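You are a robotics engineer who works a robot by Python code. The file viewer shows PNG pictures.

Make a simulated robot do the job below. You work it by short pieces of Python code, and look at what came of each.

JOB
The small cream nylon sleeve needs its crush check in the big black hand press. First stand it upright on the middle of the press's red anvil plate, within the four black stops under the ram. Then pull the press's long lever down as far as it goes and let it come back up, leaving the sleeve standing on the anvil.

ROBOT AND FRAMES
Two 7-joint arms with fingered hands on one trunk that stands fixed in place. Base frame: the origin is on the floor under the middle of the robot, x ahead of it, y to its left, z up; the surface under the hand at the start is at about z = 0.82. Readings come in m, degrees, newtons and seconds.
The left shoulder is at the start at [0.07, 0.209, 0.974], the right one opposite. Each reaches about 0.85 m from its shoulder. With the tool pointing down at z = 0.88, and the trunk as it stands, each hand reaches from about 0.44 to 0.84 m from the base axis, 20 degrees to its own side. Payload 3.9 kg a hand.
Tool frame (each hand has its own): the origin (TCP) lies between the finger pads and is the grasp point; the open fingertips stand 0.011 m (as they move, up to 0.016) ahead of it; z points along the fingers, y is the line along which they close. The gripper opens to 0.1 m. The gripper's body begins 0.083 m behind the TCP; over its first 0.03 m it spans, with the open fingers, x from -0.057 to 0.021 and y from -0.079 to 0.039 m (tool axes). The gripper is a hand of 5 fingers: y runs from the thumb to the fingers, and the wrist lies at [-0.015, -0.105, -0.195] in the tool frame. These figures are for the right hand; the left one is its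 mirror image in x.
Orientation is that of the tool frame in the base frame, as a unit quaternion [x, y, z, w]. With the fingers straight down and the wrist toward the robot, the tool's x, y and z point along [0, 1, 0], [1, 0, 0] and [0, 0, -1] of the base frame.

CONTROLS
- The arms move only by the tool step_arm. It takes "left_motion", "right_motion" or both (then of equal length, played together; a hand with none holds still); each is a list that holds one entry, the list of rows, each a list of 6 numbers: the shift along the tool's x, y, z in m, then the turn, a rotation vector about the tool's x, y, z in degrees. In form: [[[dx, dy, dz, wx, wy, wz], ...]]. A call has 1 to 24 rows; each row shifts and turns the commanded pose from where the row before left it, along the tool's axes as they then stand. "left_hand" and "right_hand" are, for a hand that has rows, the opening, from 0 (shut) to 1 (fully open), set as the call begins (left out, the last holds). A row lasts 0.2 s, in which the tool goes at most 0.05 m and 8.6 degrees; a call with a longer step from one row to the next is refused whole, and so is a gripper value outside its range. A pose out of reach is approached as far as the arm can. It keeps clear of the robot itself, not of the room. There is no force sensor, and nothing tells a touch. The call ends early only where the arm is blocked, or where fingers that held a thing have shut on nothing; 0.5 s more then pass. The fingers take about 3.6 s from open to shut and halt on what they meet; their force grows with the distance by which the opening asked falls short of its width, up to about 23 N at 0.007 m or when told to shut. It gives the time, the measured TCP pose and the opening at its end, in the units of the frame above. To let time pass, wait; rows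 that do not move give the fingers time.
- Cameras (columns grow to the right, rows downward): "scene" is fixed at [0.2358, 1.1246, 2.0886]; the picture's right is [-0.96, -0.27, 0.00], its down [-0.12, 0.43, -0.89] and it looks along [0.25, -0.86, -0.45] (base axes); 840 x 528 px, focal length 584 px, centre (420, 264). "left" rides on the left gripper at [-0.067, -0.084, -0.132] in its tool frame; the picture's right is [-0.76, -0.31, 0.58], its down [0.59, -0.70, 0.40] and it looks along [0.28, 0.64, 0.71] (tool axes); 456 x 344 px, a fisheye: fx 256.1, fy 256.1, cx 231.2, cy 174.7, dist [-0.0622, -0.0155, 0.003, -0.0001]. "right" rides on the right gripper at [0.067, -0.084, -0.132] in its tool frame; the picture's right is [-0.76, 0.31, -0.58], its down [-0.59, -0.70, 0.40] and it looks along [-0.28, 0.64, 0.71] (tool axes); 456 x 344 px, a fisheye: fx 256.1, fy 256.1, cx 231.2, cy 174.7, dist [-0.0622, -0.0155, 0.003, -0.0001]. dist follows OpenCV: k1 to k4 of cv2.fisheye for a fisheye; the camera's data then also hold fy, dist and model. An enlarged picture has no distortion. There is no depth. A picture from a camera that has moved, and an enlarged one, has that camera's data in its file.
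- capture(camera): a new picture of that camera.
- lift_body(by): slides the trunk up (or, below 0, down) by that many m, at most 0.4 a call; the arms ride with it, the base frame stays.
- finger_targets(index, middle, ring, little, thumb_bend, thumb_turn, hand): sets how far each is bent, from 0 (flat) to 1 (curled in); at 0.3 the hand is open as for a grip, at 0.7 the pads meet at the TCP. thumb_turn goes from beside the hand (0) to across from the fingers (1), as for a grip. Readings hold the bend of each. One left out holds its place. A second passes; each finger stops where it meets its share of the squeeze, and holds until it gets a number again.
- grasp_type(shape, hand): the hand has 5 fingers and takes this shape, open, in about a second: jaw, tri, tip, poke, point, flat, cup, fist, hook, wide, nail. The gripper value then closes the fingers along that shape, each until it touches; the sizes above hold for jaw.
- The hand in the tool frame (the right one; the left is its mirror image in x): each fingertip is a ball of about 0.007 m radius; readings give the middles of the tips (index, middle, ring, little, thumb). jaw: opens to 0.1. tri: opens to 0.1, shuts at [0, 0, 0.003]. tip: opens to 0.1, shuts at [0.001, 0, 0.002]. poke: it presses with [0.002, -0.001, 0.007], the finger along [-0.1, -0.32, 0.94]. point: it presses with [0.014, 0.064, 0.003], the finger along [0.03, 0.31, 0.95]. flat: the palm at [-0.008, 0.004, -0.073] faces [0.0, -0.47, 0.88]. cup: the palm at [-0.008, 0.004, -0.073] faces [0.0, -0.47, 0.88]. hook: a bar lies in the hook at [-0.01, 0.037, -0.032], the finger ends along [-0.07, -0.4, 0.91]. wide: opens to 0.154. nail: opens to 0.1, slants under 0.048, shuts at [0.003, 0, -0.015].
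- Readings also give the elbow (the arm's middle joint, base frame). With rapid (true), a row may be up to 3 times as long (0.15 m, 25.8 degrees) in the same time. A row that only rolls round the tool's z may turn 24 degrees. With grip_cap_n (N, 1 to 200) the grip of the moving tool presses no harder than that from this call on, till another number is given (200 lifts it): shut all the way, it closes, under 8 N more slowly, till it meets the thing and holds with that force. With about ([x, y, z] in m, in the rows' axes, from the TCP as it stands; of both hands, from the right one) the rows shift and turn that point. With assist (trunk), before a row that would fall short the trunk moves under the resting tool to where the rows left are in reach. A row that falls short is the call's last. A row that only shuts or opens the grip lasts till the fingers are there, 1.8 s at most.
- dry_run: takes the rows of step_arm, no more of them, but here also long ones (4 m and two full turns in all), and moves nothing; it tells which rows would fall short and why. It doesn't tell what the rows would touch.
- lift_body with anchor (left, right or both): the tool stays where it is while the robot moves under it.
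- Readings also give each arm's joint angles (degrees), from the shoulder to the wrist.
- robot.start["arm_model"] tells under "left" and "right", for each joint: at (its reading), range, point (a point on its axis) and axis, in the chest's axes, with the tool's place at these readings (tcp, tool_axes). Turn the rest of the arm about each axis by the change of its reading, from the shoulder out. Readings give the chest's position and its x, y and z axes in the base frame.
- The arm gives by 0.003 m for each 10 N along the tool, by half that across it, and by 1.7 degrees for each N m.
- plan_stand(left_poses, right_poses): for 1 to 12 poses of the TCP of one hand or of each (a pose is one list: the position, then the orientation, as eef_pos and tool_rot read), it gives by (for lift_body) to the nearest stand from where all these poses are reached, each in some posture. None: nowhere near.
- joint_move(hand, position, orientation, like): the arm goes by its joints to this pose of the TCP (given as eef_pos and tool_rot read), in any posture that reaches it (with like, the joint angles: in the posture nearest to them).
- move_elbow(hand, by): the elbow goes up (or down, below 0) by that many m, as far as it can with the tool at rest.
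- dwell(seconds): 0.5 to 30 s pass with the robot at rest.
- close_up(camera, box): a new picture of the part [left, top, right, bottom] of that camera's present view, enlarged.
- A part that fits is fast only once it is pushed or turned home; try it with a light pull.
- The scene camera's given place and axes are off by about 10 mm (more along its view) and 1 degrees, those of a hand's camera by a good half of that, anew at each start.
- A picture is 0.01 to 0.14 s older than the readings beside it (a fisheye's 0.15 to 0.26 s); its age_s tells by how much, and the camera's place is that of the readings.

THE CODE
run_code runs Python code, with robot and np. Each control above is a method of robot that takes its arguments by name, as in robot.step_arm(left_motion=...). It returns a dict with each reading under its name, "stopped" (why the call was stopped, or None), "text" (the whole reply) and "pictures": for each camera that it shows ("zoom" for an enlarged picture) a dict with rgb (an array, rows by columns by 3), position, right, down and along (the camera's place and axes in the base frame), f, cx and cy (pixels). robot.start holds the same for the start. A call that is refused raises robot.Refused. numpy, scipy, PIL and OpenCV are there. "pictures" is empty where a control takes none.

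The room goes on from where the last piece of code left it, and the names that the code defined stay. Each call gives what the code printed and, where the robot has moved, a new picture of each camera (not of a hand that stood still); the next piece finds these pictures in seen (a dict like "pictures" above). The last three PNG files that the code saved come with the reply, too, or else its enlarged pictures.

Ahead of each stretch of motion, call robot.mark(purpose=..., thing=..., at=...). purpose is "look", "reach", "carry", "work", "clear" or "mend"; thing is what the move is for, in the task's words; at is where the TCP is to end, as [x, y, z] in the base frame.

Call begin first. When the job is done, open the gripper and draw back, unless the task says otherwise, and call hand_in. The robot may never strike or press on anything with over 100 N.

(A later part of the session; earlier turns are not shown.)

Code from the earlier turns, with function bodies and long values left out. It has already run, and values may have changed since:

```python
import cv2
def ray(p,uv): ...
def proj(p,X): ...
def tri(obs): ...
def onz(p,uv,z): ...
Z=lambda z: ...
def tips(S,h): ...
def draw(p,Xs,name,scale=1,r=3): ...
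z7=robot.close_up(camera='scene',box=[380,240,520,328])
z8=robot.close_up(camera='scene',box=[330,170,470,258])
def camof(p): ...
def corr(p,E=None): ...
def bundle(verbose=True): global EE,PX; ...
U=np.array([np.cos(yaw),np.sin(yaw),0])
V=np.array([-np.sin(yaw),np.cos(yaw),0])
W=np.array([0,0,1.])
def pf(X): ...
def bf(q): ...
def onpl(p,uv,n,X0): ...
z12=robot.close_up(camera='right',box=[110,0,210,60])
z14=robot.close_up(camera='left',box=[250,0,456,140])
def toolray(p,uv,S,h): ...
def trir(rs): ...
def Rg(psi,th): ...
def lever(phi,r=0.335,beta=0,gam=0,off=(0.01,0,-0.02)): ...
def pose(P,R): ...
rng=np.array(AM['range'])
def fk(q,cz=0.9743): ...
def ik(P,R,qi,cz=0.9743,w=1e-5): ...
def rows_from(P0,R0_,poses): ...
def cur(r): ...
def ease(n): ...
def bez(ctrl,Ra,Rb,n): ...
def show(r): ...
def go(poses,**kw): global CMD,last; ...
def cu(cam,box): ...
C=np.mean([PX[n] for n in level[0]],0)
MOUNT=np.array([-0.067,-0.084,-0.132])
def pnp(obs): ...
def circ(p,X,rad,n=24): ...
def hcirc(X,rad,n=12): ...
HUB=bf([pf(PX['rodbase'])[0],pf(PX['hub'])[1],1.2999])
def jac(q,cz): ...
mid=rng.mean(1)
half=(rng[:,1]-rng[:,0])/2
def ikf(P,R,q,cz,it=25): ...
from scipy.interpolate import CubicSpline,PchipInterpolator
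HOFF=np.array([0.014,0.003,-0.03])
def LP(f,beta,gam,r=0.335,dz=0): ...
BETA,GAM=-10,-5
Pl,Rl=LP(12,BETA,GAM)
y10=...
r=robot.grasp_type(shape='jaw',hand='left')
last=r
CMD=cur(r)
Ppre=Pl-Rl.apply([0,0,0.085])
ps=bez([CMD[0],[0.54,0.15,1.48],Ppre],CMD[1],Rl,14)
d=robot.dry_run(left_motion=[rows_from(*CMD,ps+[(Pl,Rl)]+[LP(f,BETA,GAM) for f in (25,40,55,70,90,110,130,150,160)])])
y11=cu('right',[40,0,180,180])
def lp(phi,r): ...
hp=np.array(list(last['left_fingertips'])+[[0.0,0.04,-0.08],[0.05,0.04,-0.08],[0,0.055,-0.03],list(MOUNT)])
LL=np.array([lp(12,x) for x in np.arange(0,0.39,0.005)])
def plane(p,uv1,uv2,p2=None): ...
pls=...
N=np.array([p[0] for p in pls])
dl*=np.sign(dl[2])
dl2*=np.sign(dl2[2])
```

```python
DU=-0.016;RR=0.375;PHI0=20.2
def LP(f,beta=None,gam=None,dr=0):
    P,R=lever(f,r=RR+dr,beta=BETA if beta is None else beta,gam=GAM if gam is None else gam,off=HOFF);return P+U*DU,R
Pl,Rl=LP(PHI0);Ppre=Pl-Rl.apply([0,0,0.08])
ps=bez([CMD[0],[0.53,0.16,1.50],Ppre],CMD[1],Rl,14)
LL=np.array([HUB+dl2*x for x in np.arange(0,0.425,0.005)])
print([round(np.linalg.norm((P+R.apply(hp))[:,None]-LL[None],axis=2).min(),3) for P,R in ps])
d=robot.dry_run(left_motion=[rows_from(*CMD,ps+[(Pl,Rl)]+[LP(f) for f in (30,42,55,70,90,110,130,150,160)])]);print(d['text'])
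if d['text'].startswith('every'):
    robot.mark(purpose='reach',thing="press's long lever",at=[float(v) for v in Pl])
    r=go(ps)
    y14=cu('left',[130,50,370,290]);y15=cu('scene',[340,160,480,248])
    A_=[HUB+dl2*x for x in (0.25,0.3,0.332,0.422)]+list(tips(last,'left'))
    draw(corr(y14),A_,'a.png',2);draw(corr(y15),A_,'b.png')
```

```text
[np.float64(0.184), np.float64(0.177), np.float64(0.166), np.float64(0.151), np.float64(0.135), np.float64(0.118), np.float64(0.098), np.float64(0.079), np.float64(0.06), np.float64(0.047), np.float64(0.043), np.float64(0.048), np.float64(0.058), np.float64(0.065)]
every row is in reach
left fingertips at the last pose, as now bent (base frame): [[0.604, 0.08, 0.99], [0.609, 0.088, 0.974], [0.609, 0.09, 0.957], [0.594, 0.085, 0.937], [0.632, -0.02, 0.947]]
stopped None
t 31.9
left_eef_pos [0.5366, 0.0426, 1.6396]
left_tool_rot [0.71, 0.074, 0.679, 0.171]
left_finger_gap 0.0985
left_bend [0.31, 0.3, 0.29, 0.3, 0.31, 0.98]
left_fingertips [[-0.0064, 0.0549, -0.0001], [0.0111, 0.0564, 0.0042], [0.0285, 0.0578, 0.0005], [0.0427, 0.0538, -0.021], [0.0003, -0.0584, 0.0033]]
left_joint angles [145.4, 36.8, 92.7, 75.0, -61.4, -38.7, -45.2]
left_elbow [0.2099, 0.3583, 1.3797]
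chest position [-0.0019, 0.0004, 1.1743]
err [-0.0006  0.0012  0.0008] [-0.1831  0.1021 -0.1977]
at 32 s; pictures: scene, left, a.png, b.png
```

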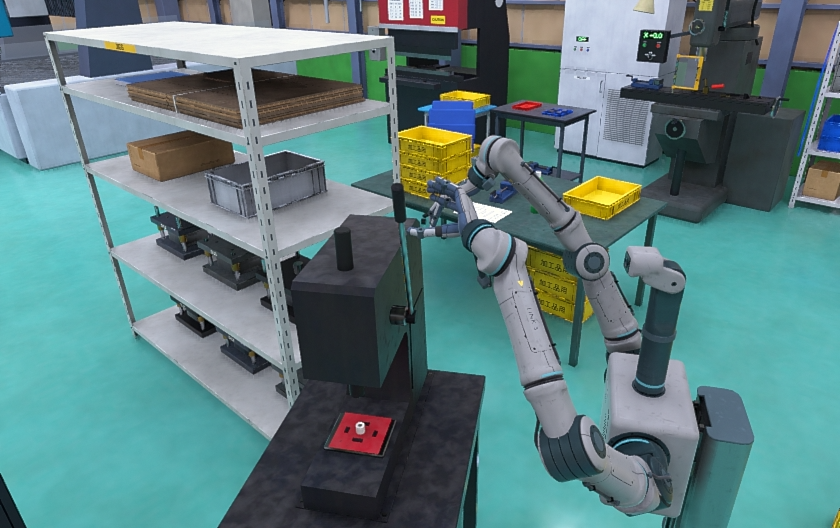

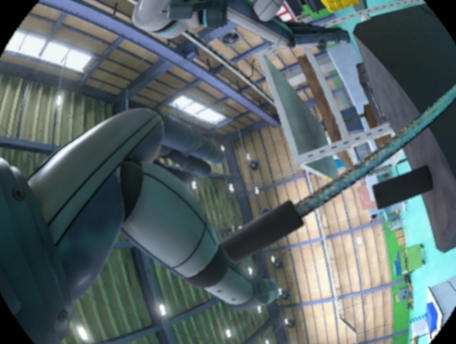

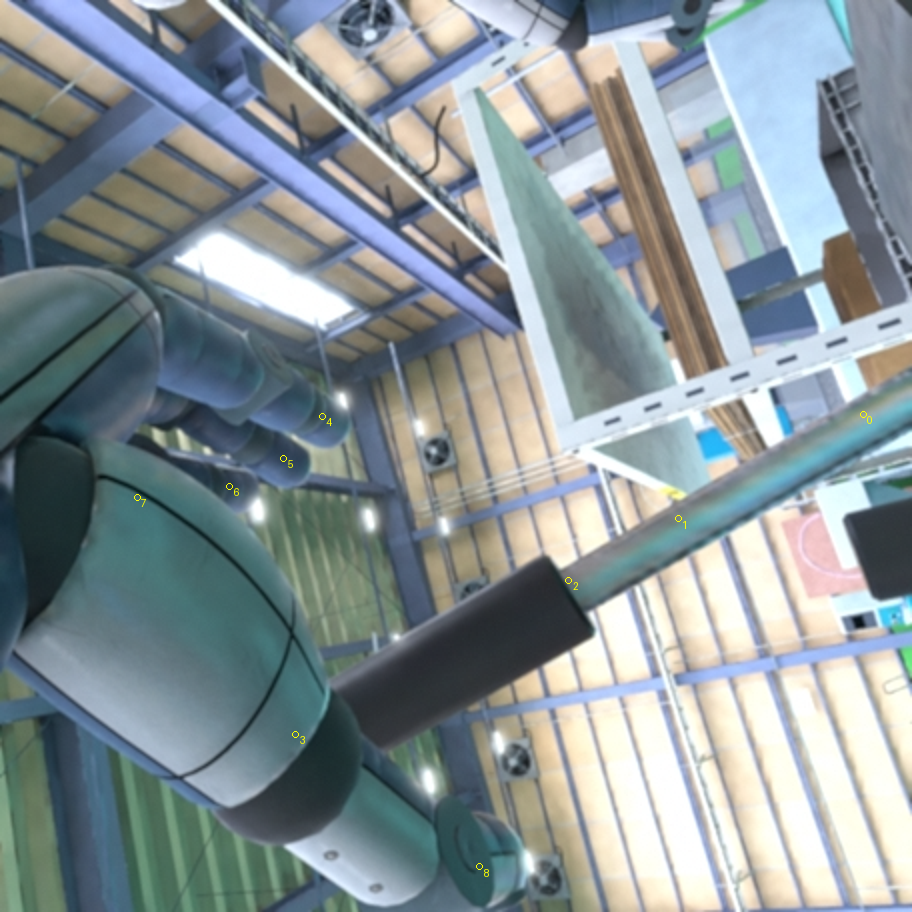

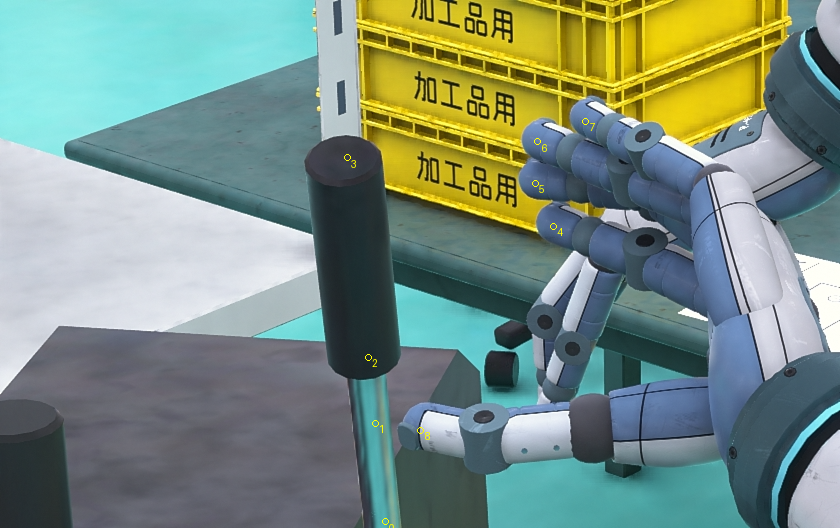

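```python
X,e=tri([(corr(y14),(570/2,592/2)),(corr(y15),(364,358))]);dd=X-HUB;print(X,e,dd@U,np.hypot(dd@V,dd[2]),np.degrees(np.arctan2(dd@V,dd[2])))
PHI0=float(np.degrees(np.arctan2(dd@V,dd[2])));DU=float(dd@U*RR/np.hypot(dd@V,dd[2]))
HOFF=np.array([0.014,0.003,-0.034])
Pl,Rl=LP(PHI0)
CMD=((cur(last)[0]+y14['position']-cur(last)[1].apply(MOUNT))/2,CMD[1])
robot.mark(purpose='reach',thing="press's long lever",at=[float(v) for v in Pl])
r=go(bez([CMD[0],Pl],CMD[1],Rl,6)+[(Pl,Rl)]*10,left_hand=0.0,grip_cap_n=200)
y14=cu('left',[100,50,340,290]);y15=cu('scene',[340,160,480,248])
A_=list(tips(last,'left'))
draw(corr(y14),A_,'a.png',2);draw(corr(y15),A_,'b.png')
```

```text
[0.5895 0.024  1.6118] [0.0003 0.0003] -0.014358814294903516 0.3332024357139172 20.581817749526138
stopped None
t 35.6
left_eef_pos [0.6183, 0.0292, 1.637]
left_tool_rot [0.71, 0.077, 0.679, 0.172]
left_finger_gap 0.0067
left_bend [0.6, 0.71, 0.7, 0.63, 0.67, 1.0]
left_fingertips [[-0.0063, 0.0172, 0.0039], [0.011, 0.0042, 0.0039], [0.0275, 0.0054, 0.0005], [0.0433, 0.0174, -0.0104], [-0.0002, -0.0123, 0.003]]
left_joint angles [136.1, 25.6, 98.1, 56.5, -56.8, -38.3, -60.7]
left_elbow [0.2546, 0.3071, 1.3733]
chest position [-0.0002, 0.0003, 1.1752]
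err [-0.0017 -0.0027  0.0009] [ 0.0013  0.0853 -0.1451]
at 36 s; pictures: scene, left, a.png, b.png
```

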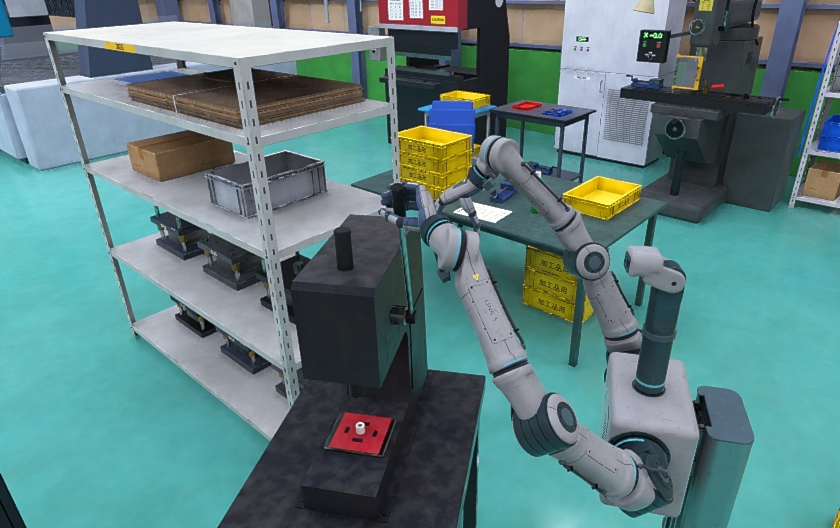

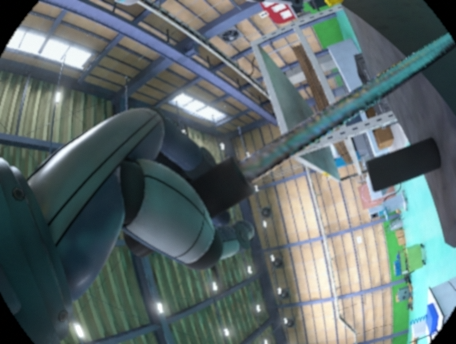

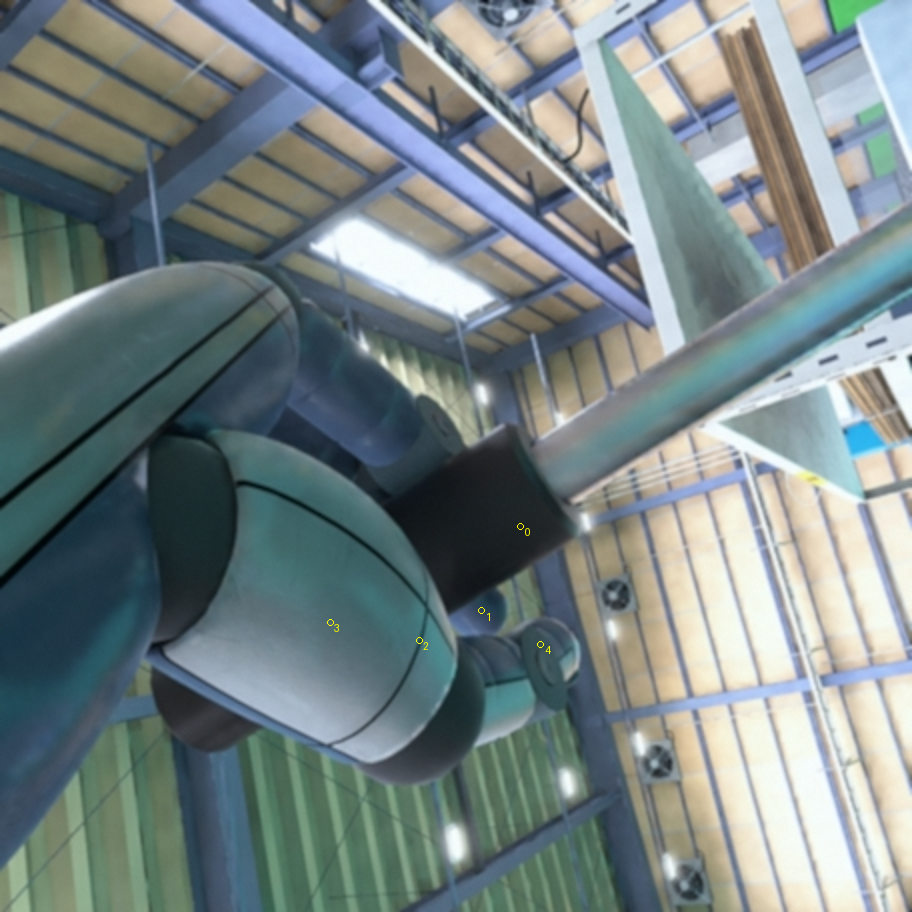

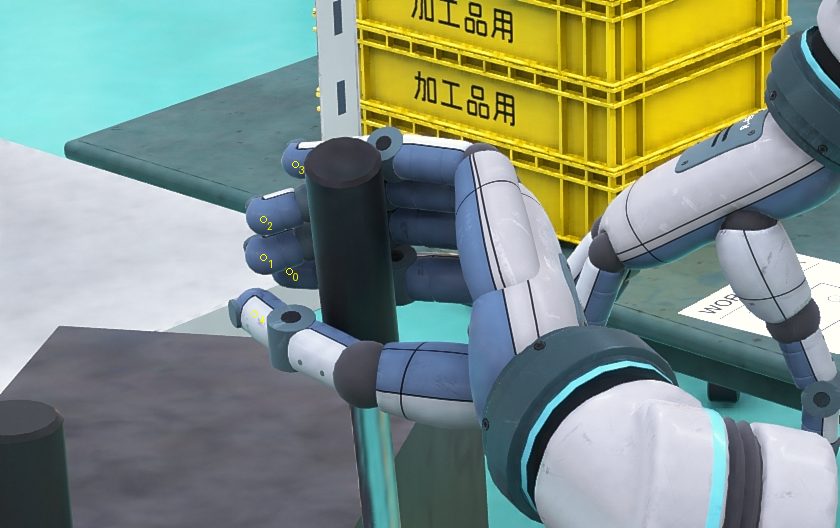

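```python
def arc(f0,f1,n): return [LP(f0+(f1-f0)*t) for t in ease(n)]
def ang(X): dd=X-HUB;return np.array([np.degrees(np.arctan2(dd@V,dd[2])),np.hypot(dd@V,dd[2]),dd@U])
def state():
    global ya,yb,yc
    ya=cu('left',[100,50,340,290]);yb=cu('scene',[280,205,420,293]);yc=cu('scene',[290,380,430,468])
    P,R=cur(last);print('hand',ang(P+R.apply(HOFF)),ang(ya['position']+R.apply(HOFF-MOUNT)))
    draw(corr(ya),[],'a.png',2);draw(corr(yb),[bf([0,0,1.54-0.02*i]) for i in range(7)],'b.png');draw(corr(yc),[],'c.png')
yb0=cu('scene',[280,205,420,293])
ps=arc(PHI0,60,10)
d=robot.dry_run(left_motion=[rows_from(*CMD,ps+[LP(f) for f in range(68,161,8)])]);print(d['text'])
if d['text'].startswith('every'):
    robot.mark(purpose='work',thing="press's long lever",at=[float(v) for v in ps[-1][0]])
    r=go(ps);state()
```

```text
every row is in reach
left fingertips at the last pose, as now bent (base frame): [[0.618, 0.068, 0.987], [0.622, 0.064, 0.966], [0.62, 0.071, 0.952], [0.607, 0.088, 0.941], [0.624, 0.045, 0.971]]
stopped None
t 38.3
left_eef_pos [0.6112, 0.2162, 1.4788]
left_tool_rot [0.602, 0.294, 0.625, 0.401]
left_finger_gap 0.0037
left_bend [0.69, 0.73, 0.72, 0.64, 0.74, 1.0]
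left_fingertips [[-0.0057, 0.0098, 0.0026], [0.0104, -0.001, 0.002], [0.0268, 0.0, -0.001], [0.0419, 0.0166, -0.0105], [-0.0011, -0.0008, -0.001]]
left_joint angles [73.7, 60.5, 145.1, 105.5, -151.7, -12.7, 23.1]
left_elbow [0.2286, 0.4502, 1.1548]
chest position [0.0013, 0.0012, 1.1745]
err [ 0.001  -0.0008 -0.0025] [ 0.0118 -0.3901  0.3135]
hand [60.2496  0.3732 -0.0151] [60.0906  0.3749 -0.0147]
at 38 s; pictures: scene, left, a.png, b.png, c.png
```

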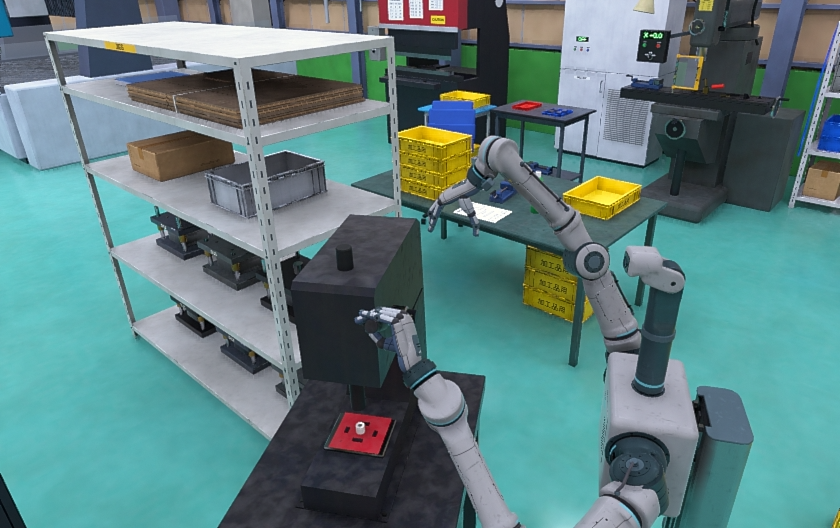

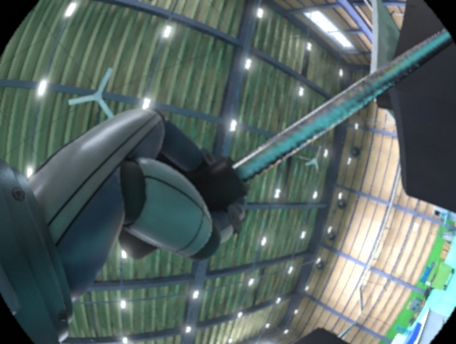

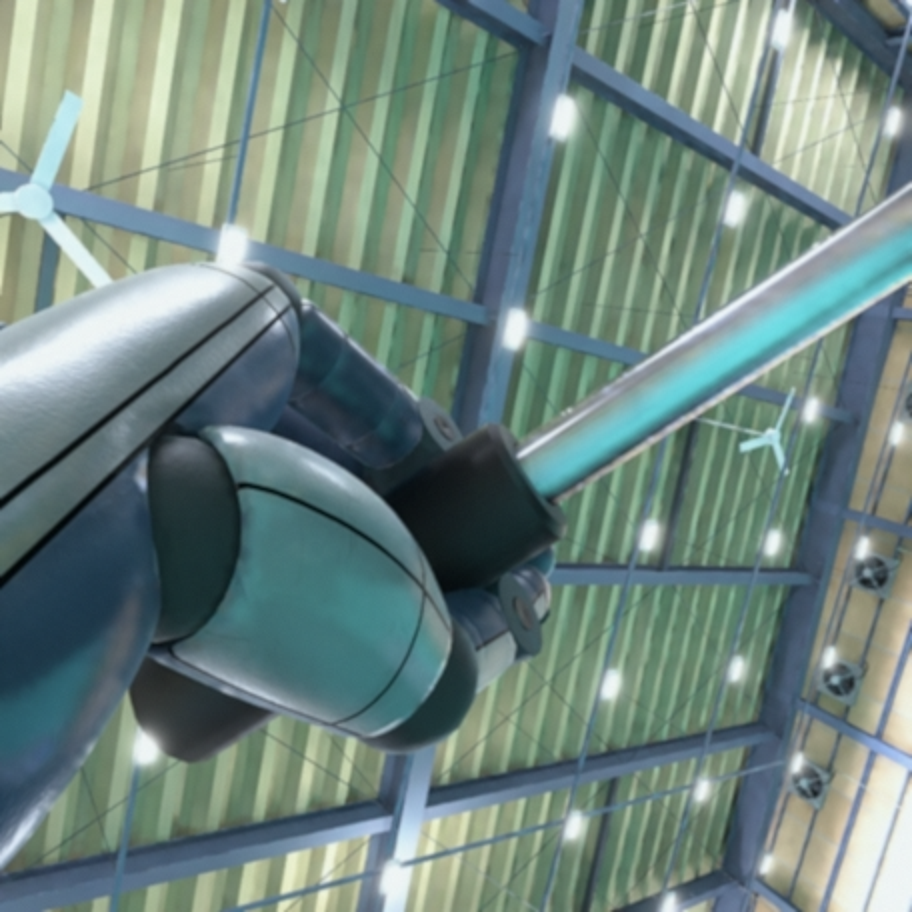

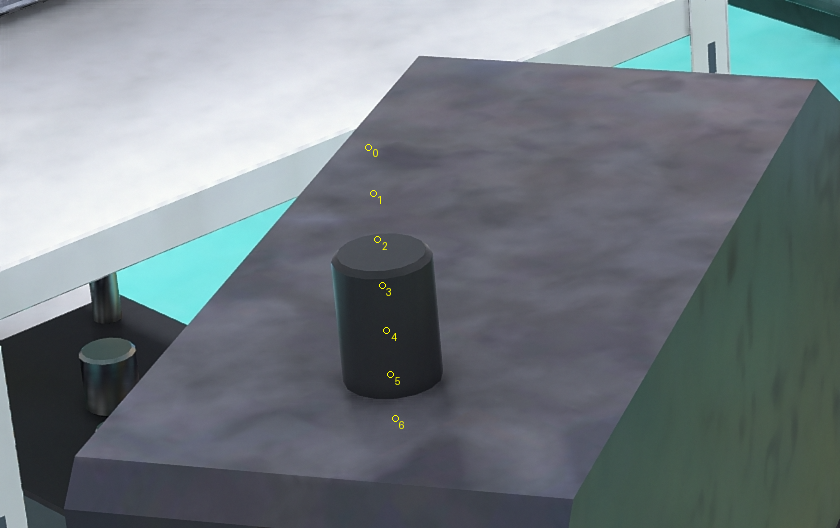

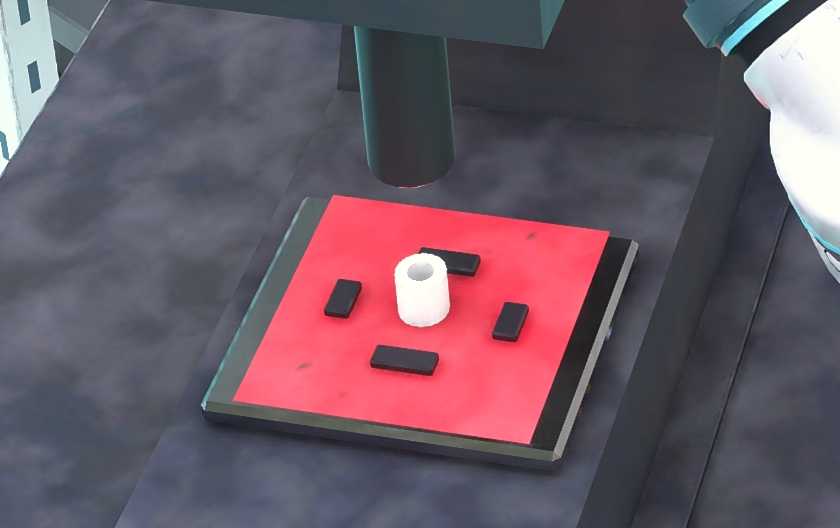

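```python
ps=arc(60,114,13)
d=robot.dry_run(left_motion=[rows_from(*CMD,ps+[LP(f) for f in (118,122,126,110,95,80,65,50,40,30,PHI0)])]);print(d['text'])
q=np.array(last['left_joint angles'])
for f in range(60,127,5):
    q,e=ikf(*LP(f),q,1.1745,5);print(f,np.round(q),round(e,4),jac(q,1.1745)[3][3],np.linalg.svd(jac(q,1.1745)[2])[1][-1].round(3))
```

```text
left hand would fall short: row 2, 3, 4, 5, 6, 7, 8, 9, 10, 11, 12, 13, 14, 15, 16, 17, 18, 19, 20 (row 2: joint 3, 5 at its end (1 is at the shoulder); short by 0.02 m and 3.0 degrees; another posture of the arm reaches the last pose; with assist the robot looks for a place from which the rows are in reach)
left fingertips at the last pose, as now bent (base frame): [[0.619, 0.019, 1.634], [0.621, 0.035, 1.646], [0.619, 0.04, 1.662], [0.608, 0.032, 1.682], [0.617, 0.031, 1.636]]
60 [  73.   60.  146.  106. -152.  -13.   23.] 0.0 [0.2286 0.4505 1.1529] 0.042
65 [  53.   61.  147.  114. -164.  -15.   40.] 0.1756 [0.208  0.453  1.1015] 0.047
70 [  15.   67.  147.  136. -164.  -21.   58.] 0.4502 [0.1283 0.4666 1.0559] 0.045
75 [ -35.   95.  147.  144. -164.  -26.  129.] 0.8728 [0.0955 0.4972 1.1666] 0.026
80 [  26.  133.  136.  144. -164.  -95.  172.] 0.5347 [0.009  0.4325 1.3478] 0.066
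85 [  10.  108.  147.  143. -164.  -93.  154.] 0.3764 [0.0815 0.4873 1.2529] 0.06
90 [  16.   92.  147.  142. -164.  -87.  144.] 0.3432 [0.0968 0.4972 1.1734] 0.058
95 [  24.   77.  145.  138. -164.  -81.  139.] 0.2903 [0.1257 0.4861 1.1121] 0.065
100 [  29.   72.  137.  137. -164.  -85.  145.] 0.295 [0.1423 0.4759 1.0887] 0.07
105 [  33.   69.  127.  136. -164.  -93.  152.] 0.3003 [0.1554 0.4682 1.0776] 0.074
110 [  40.   66.  114.  134. -164. -104.  160.] 0.2957 [0.1722 0.4606 1.074 ] 0.075
115 [  52.   62.   98.  128. -164. -116.  172.] 0.2679 [0.1991 0.4502 1.0794] 0.074
120 [  66.   59.   81.  121. -164. -123.  172.] 0.2294 [0.2259 0.4415 1.0998] 0.071
125 [  72.   54.   74.  115. -164. -131.  172.] 0.2024 [0.2499 0.4256 1.1058] 0.072
at 38 s; pictures: scene
```

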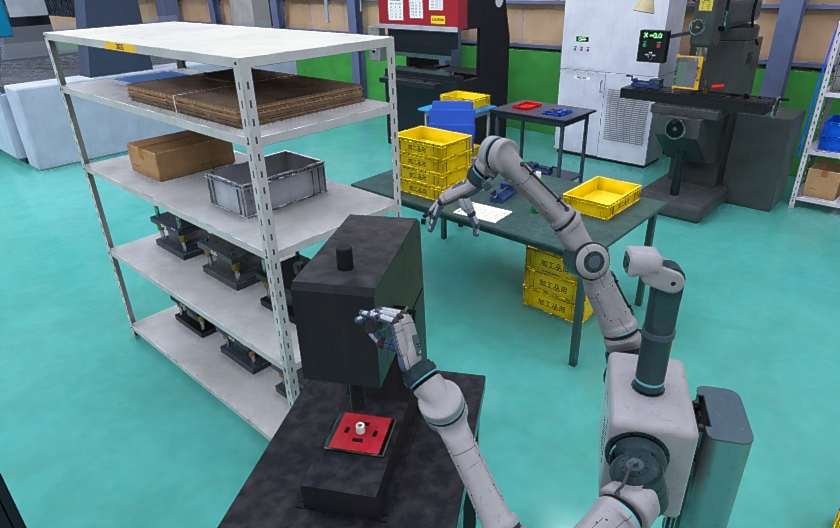

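```python
def sched(f,b1,g1,fe):
    t=np.clip((f-60)/(fe-60),0,1);t=1-(1-t)**2
    return LP(f,BETA+(b1-BETA)*t,GAM+(g1-GAM)*t)
fs=[61,63,65.5,68.5,72,76,80.5,85.5,91,96.5,102,107,111,114]
for b1,g1,fe in ((10,5,95),(15,0,90),(20,-5,90),(20,5,90),(20,12,95),(25,5,95),(30,0,95),(30,10,95),(30,10,105),(35,10,100),(35,15,105)):
    ps=[sched(f,b1,g1,fe) for f in fs+[118,122,126]]
    back=[LP(f,b1,g1) for f in (110,95,80,65,50,35,PHI0)]
    d=robot.dry_run(left_motion=[rows_from(*CMD,ps+back)])
    q=np.array(last['left_joint angles']);Q=[];E_=[]
    for P,R in ps+back:
        q,e=ikf(P,R,q,1.1745,6);Q.append(q);E_.append(e)
    Q=np.array(Q)
    print(b1,g1,fe,d['text'].split('left fingertips')[0][:90].strip(),'|',round(max(E_),4),np.round((half-abs(Q[2:]-mid)).min(0)),np.round(Q[15]),max(np.linalg.norm(x[3:]) for x in rows_from(*CMD,ps)).round(1))
```

```text
10 5 95 left hand would fall short: row 3, 4, 5, 6, 7, 8, 9, 10, 11, 12, 13, 14, 15, 16, 17, 18, 1 | 0.1442 [ 4. 38.  0. 12.  0. 46.  0.] [  87.   59.   69.  123. -164. -115.  172.] 5.6
15 0 90 left hand would fall short: row 6, 7, 8, 9, 10, 11, 12, 13, 14, 15, 16, 17, 18, 19, 20 (ro | 0.1451 [20. 42.  0. 11.  0. 58.  0.] [  71.   65.   87.  127. -164. -101.  169.] 5.5
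20 -5 90 left hand would fall short: row 9, 10, 11, 12, 13, 14, 15, 16, 17, 18, 19 (row 9: joint 3, | 0.1582 [31. 37.  0. 11.  0. 70.  0.] [  55.   69.  103.  131. -164.  -87.  163.] 5.8
20 5 90 left hand would fall short: row 9, 10, 11, 12, 13, 14, 15, 16, 17, 18, 19 (row 9: joint 3, | 0.0876 [21. 41.  0. 12.  0. 59.  0.] [  81.   65.   80.  127. -164.  -99.  166.] 5.9
20 12 95 left hand would fall short: row 3, 4, 5, 6, 7, 8 (row 3: joint 3, 5 at its end (1 is at th | 0.0528 [23. 42.  0. 14.  0. 53.  2.] [  81.   62.   82.  126. -164. -106.  162.] 5.9
25 5 95 left hand would fall short: row 11, 16, 17, 18 (row 11: joint 5 at its end (1 is at the sh | 0.0723 [29. 38.  0. 12.  0. 68.  6.] [  71.   68.   92.  129. -164.  -91.  156.] 6.2
30 0 95 left hand would fall short: row 12, 13, 14, 15, 16, 17, 18 (row 12: joint 3, 5 at its end | 0.0931 [32. 31.  1. 12.  0. 82. 12.] [  62.   72.  103.  131. -164.  -78.  152.] 6.7
30 10 95 every row is in reach | 0.033 [33. 35.  0. 13.  0. 71. 18.] [  67.   68.  101.  129. -164.  -89.  146.] 6.8
30 10 105 every row is in reach | 0.0345 [34. 35.  0. 13.  0. 72. 19.] [  65.   67.  103.  129. -164.  -89.  146.] 6.5
35 10 100 every row is in reach | 0.0185 [34. 31.  0. 13.  0. 77. 26.] [  64.   69.  106.  130. -164.  -84.  140.] 7.1
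35 15 105 every row is in reach | 0.0189 [35. 32.  0. 13.  1. 72. 29.] [  64.   66.  107.  129. -161.  -91.  137.] 6.9
at 38 s; pictures: scene
```

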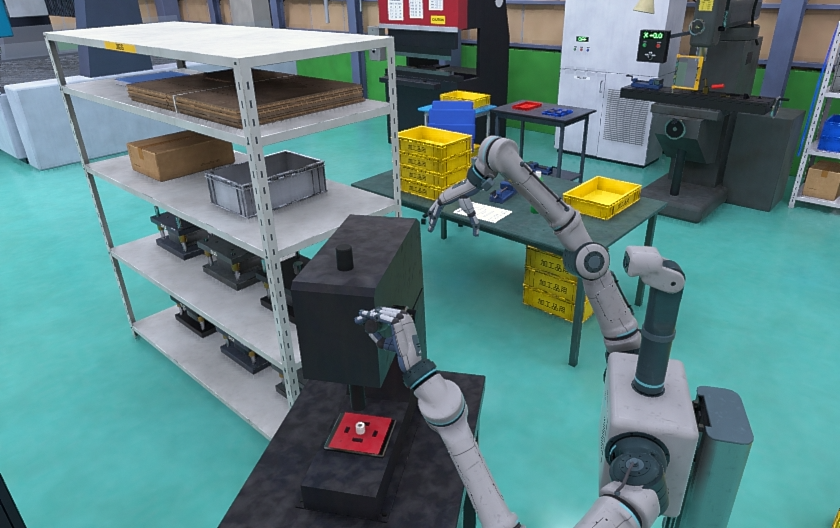

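```python
from scipy.optimize import minimize
def margin(P,R,qi,cz=1.1745):
    Rt=R.as_matrix()
    def eq(x):
        p,r,_=fk(x[:7]*50,cz);return np.r_[p-P,0.2*cv2.Rodrigues(Rt.T@r)[0].ravel()]*10
    so=minimize(lambda x:-x[7],np.r_[qi/50,0],method='SLSQP',bounds=[(None,None)]*5+[(None,-0.05)]+[(None,None)]*2,constraints=[{'type':'eq','fun':eq},{'type':'ineq','fun':lambda x:np.r_[x[:7]-rng[:,0]/50-x[7],rng[:,1]/50-x[:7]-x[7]]}],options={'maxiter':60})
    return so.x[7]*50,so.x[:7]*50
qs={62:[74,60,145,105,-150,-20,23],70:[74,60,135,112,-150,-40,50],85:[70,68,130,122,-150,-65,85],100:[68,68,120,128,-150,-80,115],122:[64,66,107,129,-160,-90,137]}
for f in qs:
    print(f)
    for g in (-5,5,15,22):
        print('  g',g,[round(margin(*LP(f,b_,g),np.array(qs[f],float))[0]) for b_ in (-5,5,15,25,35,45,55)])
```

```text
62
  g -5 [6, 20, 34, 38, 42, 43, 42]
  g 5 [-6, 8, 22, 35, 40, 44, 43]
  g 15 [-15, -3, 12, 29, 38, 44, 44]
  g 22 [-22, -12, 10, 25, 38, 43, 45]
70
  g -5 [-13, 3, 22, 30, 34, 40, 45]
  g 5 [-18, -4, 13, 28, 32, 38, 45]
  g 15 [-25, -12, 6, 24, 31, 37, 44]
  g 22 [-1, -1, 8, 22, 31, 36, 43]
85
  g -5 [-20, -24, -6, 16, 22, 26, 32]
  g 5 [-9, -6, -6, 14, 21, 25, 31]
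  g 15 [1, 3, 4, 15, 21, 25, 31]
  g 22 [7, 8, 10, 19, 22, 25, 31]
100
  g -5 [-19, -16, -30, -9, 11, 17, 22]
  g 5 [-10, -5, -1, -3, 14, 17, 21]
  g 15 [-2, 4, 10, 13, 15, 17, 21]
  g 22 [3, 10, 16, 16, 16, 18, 22]
122
  g -5 [-24, -21, -18, -15, -13, -3, 14]
  g 5 [-16, -12, -8, -3, 1, 5, 15]
  g 15 [-10, -4, 1, 7, 13, 14, 16]
  g 22 [-6, 0, 6, 13, 16, 15, 17]
at 38 s; pictures: none, as the robot has not moved
```

```python
KF=[60,63,70,85,100,114,130]
fb=PchipInterpolator(KF,[-10,10,26,38,44,46,47]);fg=PchipInterpolator(KF,[-5,-4.5,-1,8,14,16,16.5]);fz=PchipInterpolator(KF,[-0.034,-0.035,-0.036,-0.038,-0.04,-0.04,-0.04])
def HO(f): return np.array([0.014,0.003,float(fz(f))])
def LQ(f):
    P,R=lever(f,r=RR,beta=float(fb(f)),gam=float(fg(f)),off=HO(f));return P+U*DU,R
fs=[60.4,61.1,62.1,63.6,66,69.5,74,79,84,88.5,92.5,95]
ps=[LQ(f) for f in fs]
rows=np.array(rows_from(*CMD,ps));print(np.linalg.norm(rows[:,:3],axis=1),np.linalg.norm(rows[:,3:],axis=1))
d=robot.dry_run(left_motion=[rows_from(*CMD,ps+[LQ(f) for f in (98,102,106,110,114,118,122,126)])]);print(d['text'])
if d['text'].startswith('every'):
    robot.mark(purpose='work',thing="press's long lever",at=[float(v) for v in ps[-1][0]])
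    r=go(ps);HOFF=HO(95);state()
```

```text
[0.0043 0.0075 0.0103 0.0132 0.0191 0.0259 0.0316 0.0345 0.0341 0.0306
 0.0272 0.0169] [3.227  5.5305 6.9698 6.6851 7.2313 7.2105 6.4493 5.8655 5.0515 4.2646
 3.6193 2.1958]
every row is in reach
left fingertips at the last pose, as now bent (base frame): [[0.615, 0.187, 1.061], [0.604, 0.197, 1.048], [0.599, 0.213, 1.044], [0.6, 0.234, 1.054], [0.605, 0.188, 1.055]]
stopped None
t 41.2
left_eef_pos [0.6039, 0.2714, 1.2359]
left_tool_rot [0.587, 0.703, 0.329, 0.232]
left_finger_gap 0.0002
left_bend [0.69, 0.74, 0.73, 0.66, 0.7, 1.0]
left_fingertips [[-0.0086, 0.0093, 0.0018], [0.0113, -0.0037, 0.0019], [0.0257, -0.0006, -0.0002], [0.0411, 0.0138, -0.0108], [-0.0009, 0.001, 0.0009]]
left_joint angles [83.9, 73.0, 118.2, 125.0, -130.7, -82.2, 87.1]
left_elbow [0.1793, 0.4777, 1.1769]
chest position [0.0019, -0.0003, 1.1734]
err [ 0.0007 -0.0024 -0.0014] [-0.0833 -0.3751  0.2738]
hand [95.2557  0.3729 -0.0155] [95.2413  0.3723 -0.014 ]
at 41 s; pictures: scene, left, a.png, b.png, c.png
```

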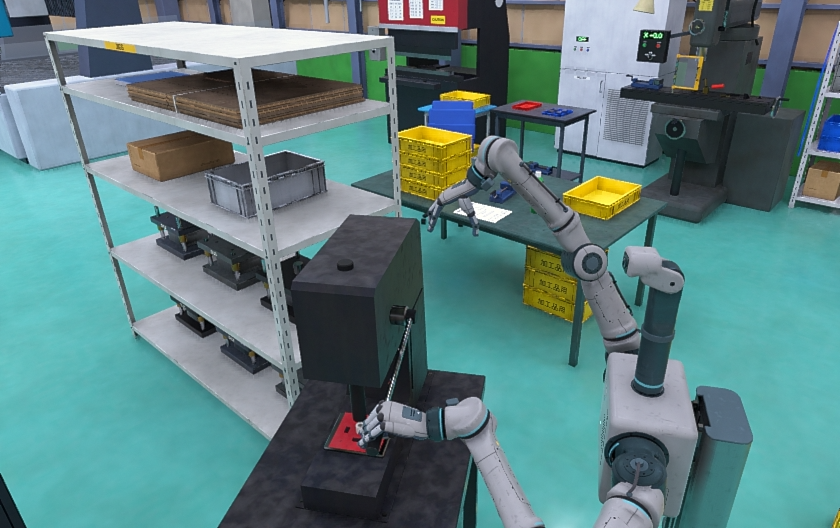

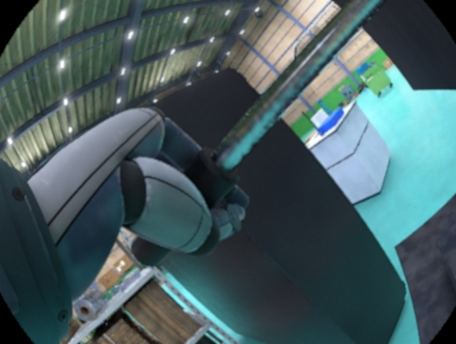

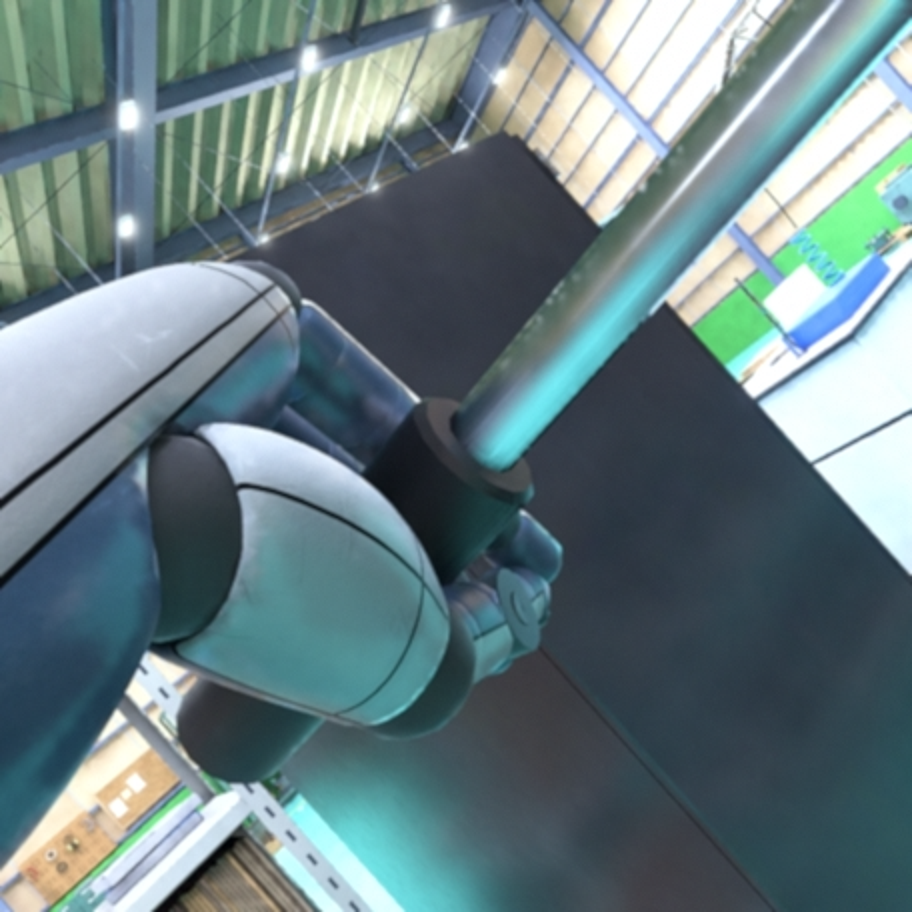

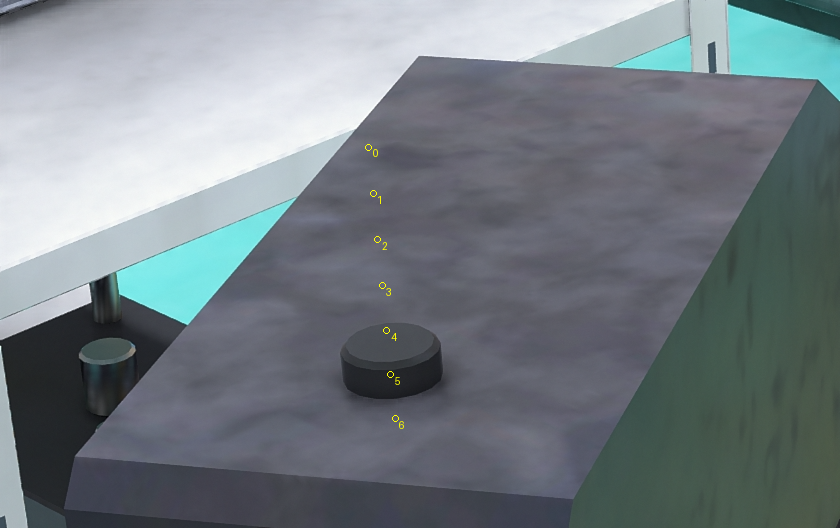

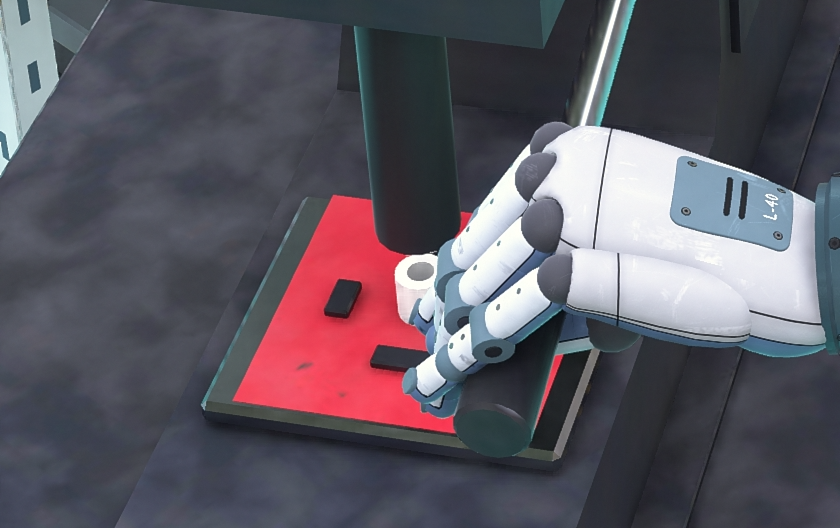

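```python
ps=[LQ(f) for f in (97,100,103.5,106.5,109,111,112.8,114.3,115.5,116.4,117)]
d=robot.dry_run(left_motion=[rows_from(*CMD,ps+[LQ(f) for f in (119,121,123,126)])]);print(d['text'])
def state2():
    global ya,yb,yc
    ya=cu('left',[100,50,340,290]);yb=cu('scene',[320,430,470,528]);yc=cu('scene',[325,400,405,450])
    P,R=cur(last);print('hand',ang(P+R.apply(HOFF)),ang(ya['position']+R.apply(HOFF-MOUNT)))
    draw(corr(ya),[],'a.png',1);draw(corr(yb),[],'b.png');draw(corr(yc),hcirc(bf([0,0,0.941]),0.0195)[:8],'c.png',r=1)
if d['text'].startswith('every'):
    robot.mark(purpose='work',thing="press's long lever",at=[float(v) for v in LQ(120)[0]])
    r=go(ps);HOFF=HO(117);state2()
```

```text
every row is in reach
left fingertips at the last pose, as now bent (base frame): [[0.615, 0.185, 1.061], [0.602, 0.196, 1.046], [0.598, 0.211, 1.044], [0.598, 0.232, 1.054], [0.607, 0.188, 1.054]]
stopped None
t 43.9
left_eef_pos [0.6079, 0.2239, 1.104]
left_tool_rot [0.541, 0.761, 0.191, 0.303]
left_finger_gap 0.0002
left_bend [0.69, 0.74, 0.73, 0.66, 0.7, 1.0]
left_fingertips [[-0.0055, 0.0095, 0.0031], [0.0113, -0.0037, 0.0019], [0.0264, -0.0015, -0.0019], [0.0414, 0.0124, -0.011], [0.0006, 0.0006, 0.0011]]
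left_joint angles [70.1, 70.8, 112.0, 128.5, -143.3, -81.8, 116.3]
left_elbow [0.1864, 0.472, 1.1462]
chest position [0.0021, 0.0001, 1.1735]
err [ 0.0038 -0.0013  0.0024] [ 0.0262 -0.3176  0.62  ]
hand [116.7622   0.3728  -0.0123] [116.7569   0.3725  -0.0127]
at 44 s; pictures: scene, left, a.png, b.png, c.png
```

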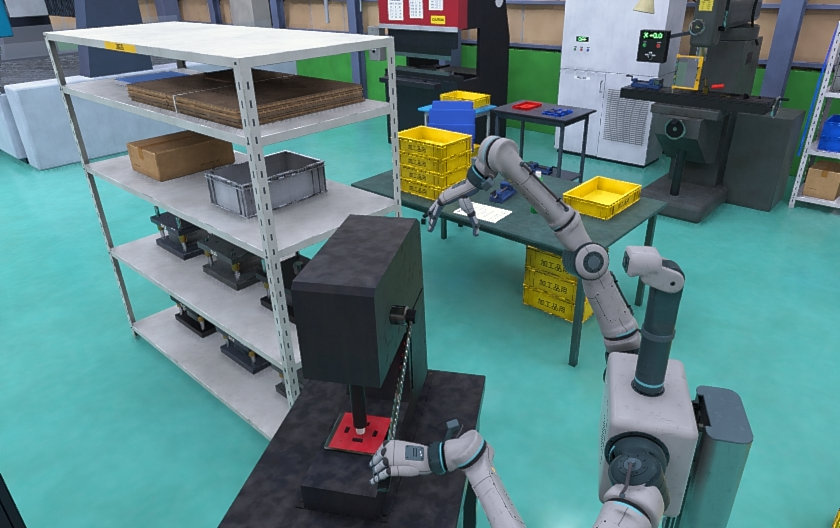

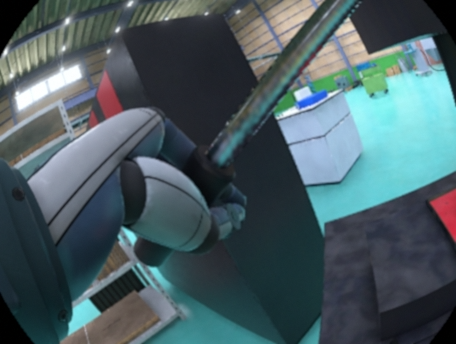

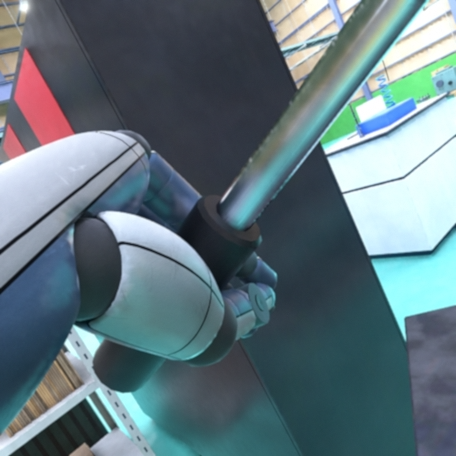

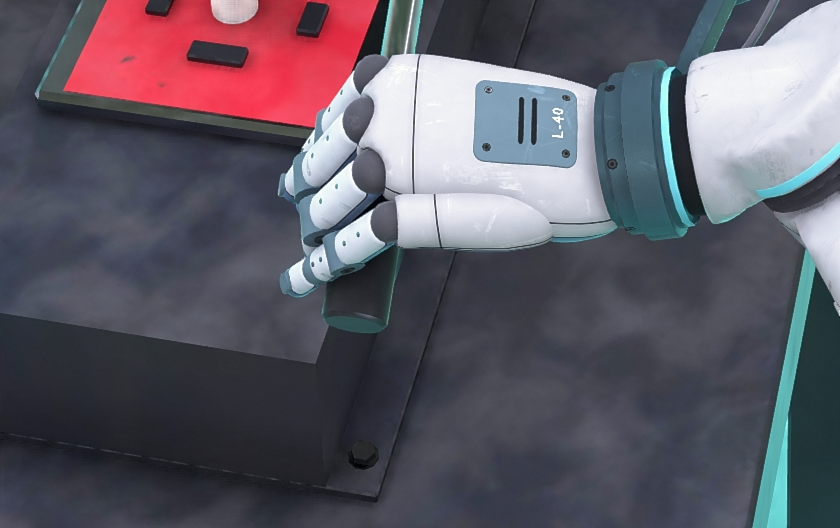

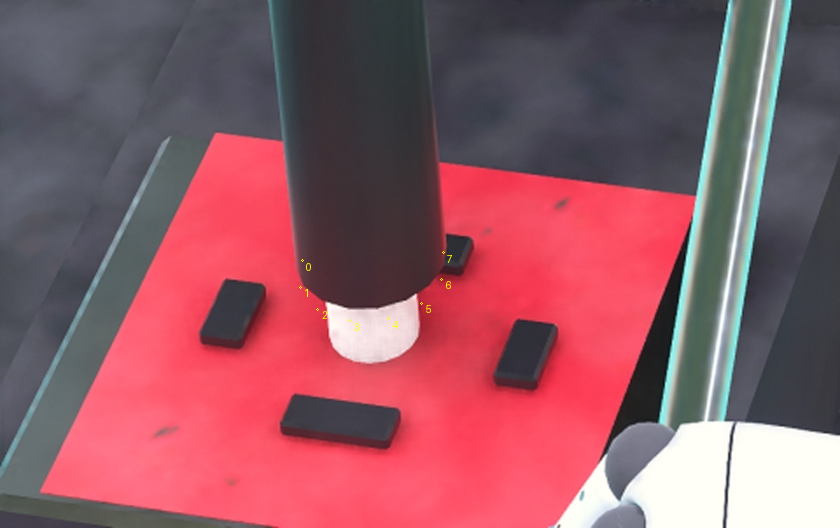

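```python
def edge(p):
    g=np.array(p['rgb'],float)[285:345,355:390,1].mean(1);lo,hi=g[:8].mean(),g[-8:].mean();m=(lo+hi)/2
    i=np.argmax(g>m);return 285+i-1+(m-g[i-1])/(g[i]-g[i-1])
print('edge',edge(yc),'px/mm',(proj(corr(yc),bf([0,0.019,0.940]))-proj(corr(yc),bf([0,0.019,0.941])))[1])
r=go([LQ(f) for f in (117.8,118.6,119.3,119.8,120.1)]);state2();print('edge',edge(yc))
```

```text
edge 307.7492143306097 px/mm 2.881946145668735
stopped None
t 45.4
left_eef_pos [0.6072, 0.2143, 1.0867]
left_tool_rot [0.534, 0.766, 0.17, 0.314]
left_finger_gap 0.0002
left_bend [0.68, 0.74, 0.74, 0.67, 0.7, 1.0]
left_fingertips [[-0.0055, 0.0095, 0.0031], [0.0113, -0.0037, 0.0019], [0.0264, -0.0015, -0.0019], [0.0427, 0.0133, -0.0106], [0.0, 0.0023, 0.001]]
left_joint angles [68.7, 69.5, 110.8, 128.3, -145.2, -81.6, 120.3]
left_elbow [0.1922, 0.4697, 1.1392]
chest position [0.0018, 0.0005, 1.1735]
err [0.0026 0.0003 0.0021] [ 0.2412 -0.128   0.7131]
hand [119.7792   0.3741  -0.0133] [119.7109   0.3717  -0.0137]
edge 317.08781736872476
at 45 s; pictures: scene, left, a.png, b.png, c.png
```

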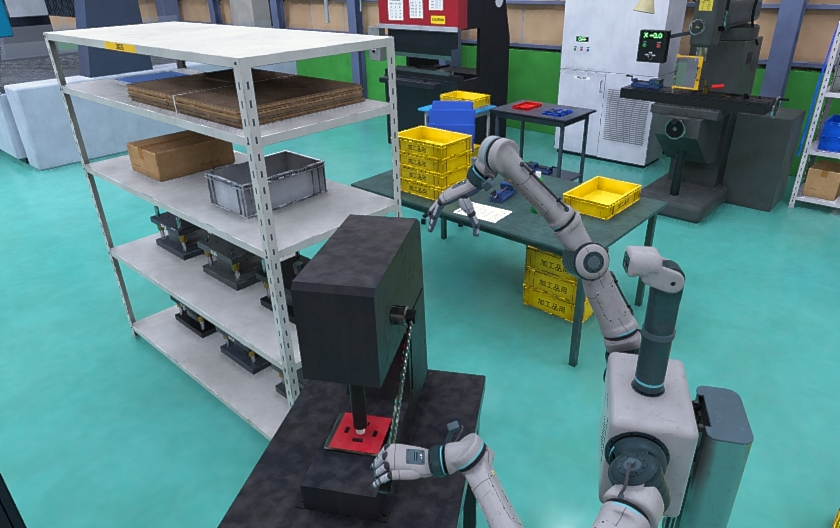

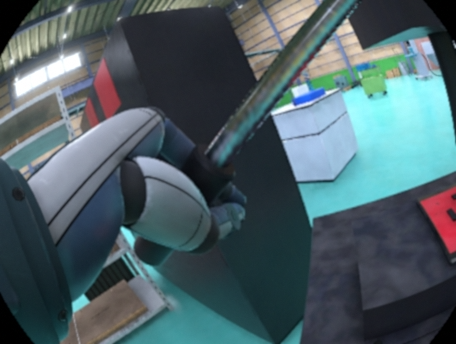

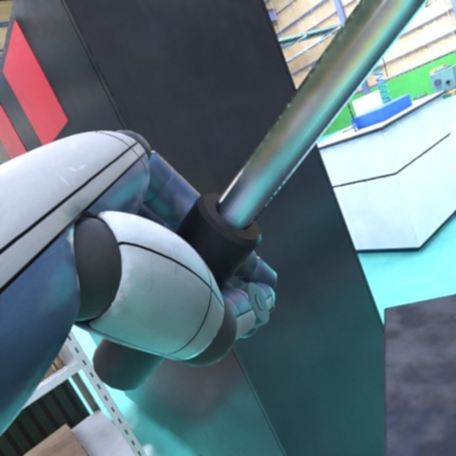

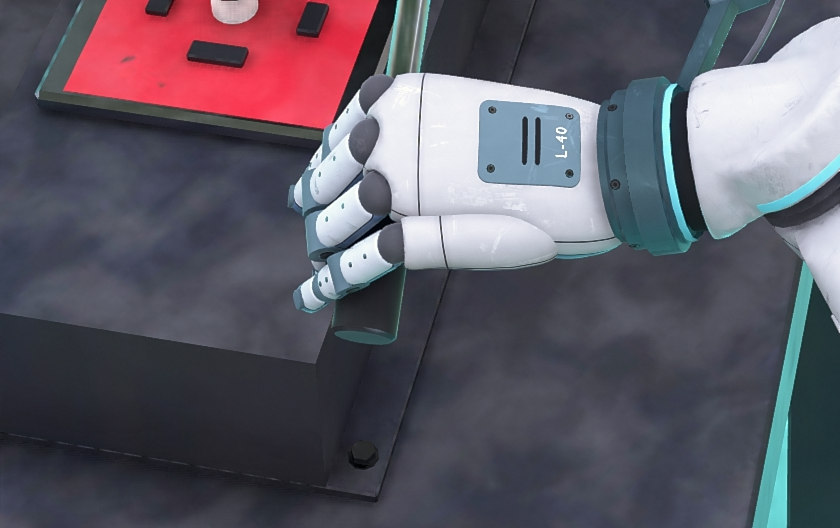

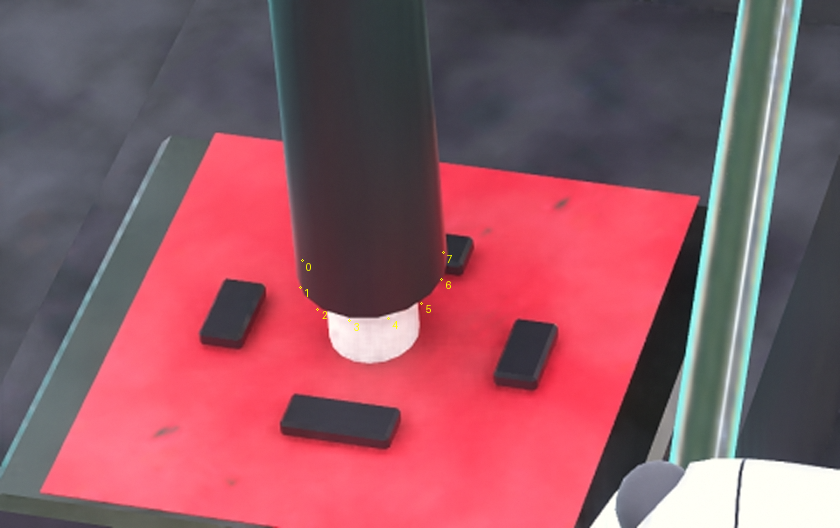

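```python
robot.mark(purpose='work',thing="press's long lever",at=[float(v) for v in LQ(121.3)[0]])
r=go([LQ(f) for f in (120.5,120.9,121.3)]);state2();print('edge',edge(yc))
```

```text
stopped None
t 46.5
left_eef_pos [0.6085, 0.213, 1.0844]
left_tool_rot [0.529, 0.77, 0.163, 0.318]
left_finger_gap 0.0002
left_bend [0.67, 0.75, 0.72, 0.62, 0.72, 1.0]
left_fingertips [[-0.0065, 0.0118, 0.0027], [0.0097, -0.0058, 0.001], [0.0266, 0.002, -0.0008], [0.0414, 0.0173, -0.0107], [-0.0005, 0.0072, -0.003]]
left_joint angles [68.4, 69.3, 110.7, 128.2, -145.5, -81.8, 121.6]
left_elbow [0.1919, 0.4669, 1.1377]
chest position [0.0013, 0.0008, 1.1739]
err [0.0037 0.0035 0.0062] [0.2009 0.1659 0.4647]
hand [120.1976   0.3745  -0.0121] [120.0636   0.3735  -0.0153]
edge 317.0888705510907
at 46 s; pictures: scene, a.png, b.png, c.png
```

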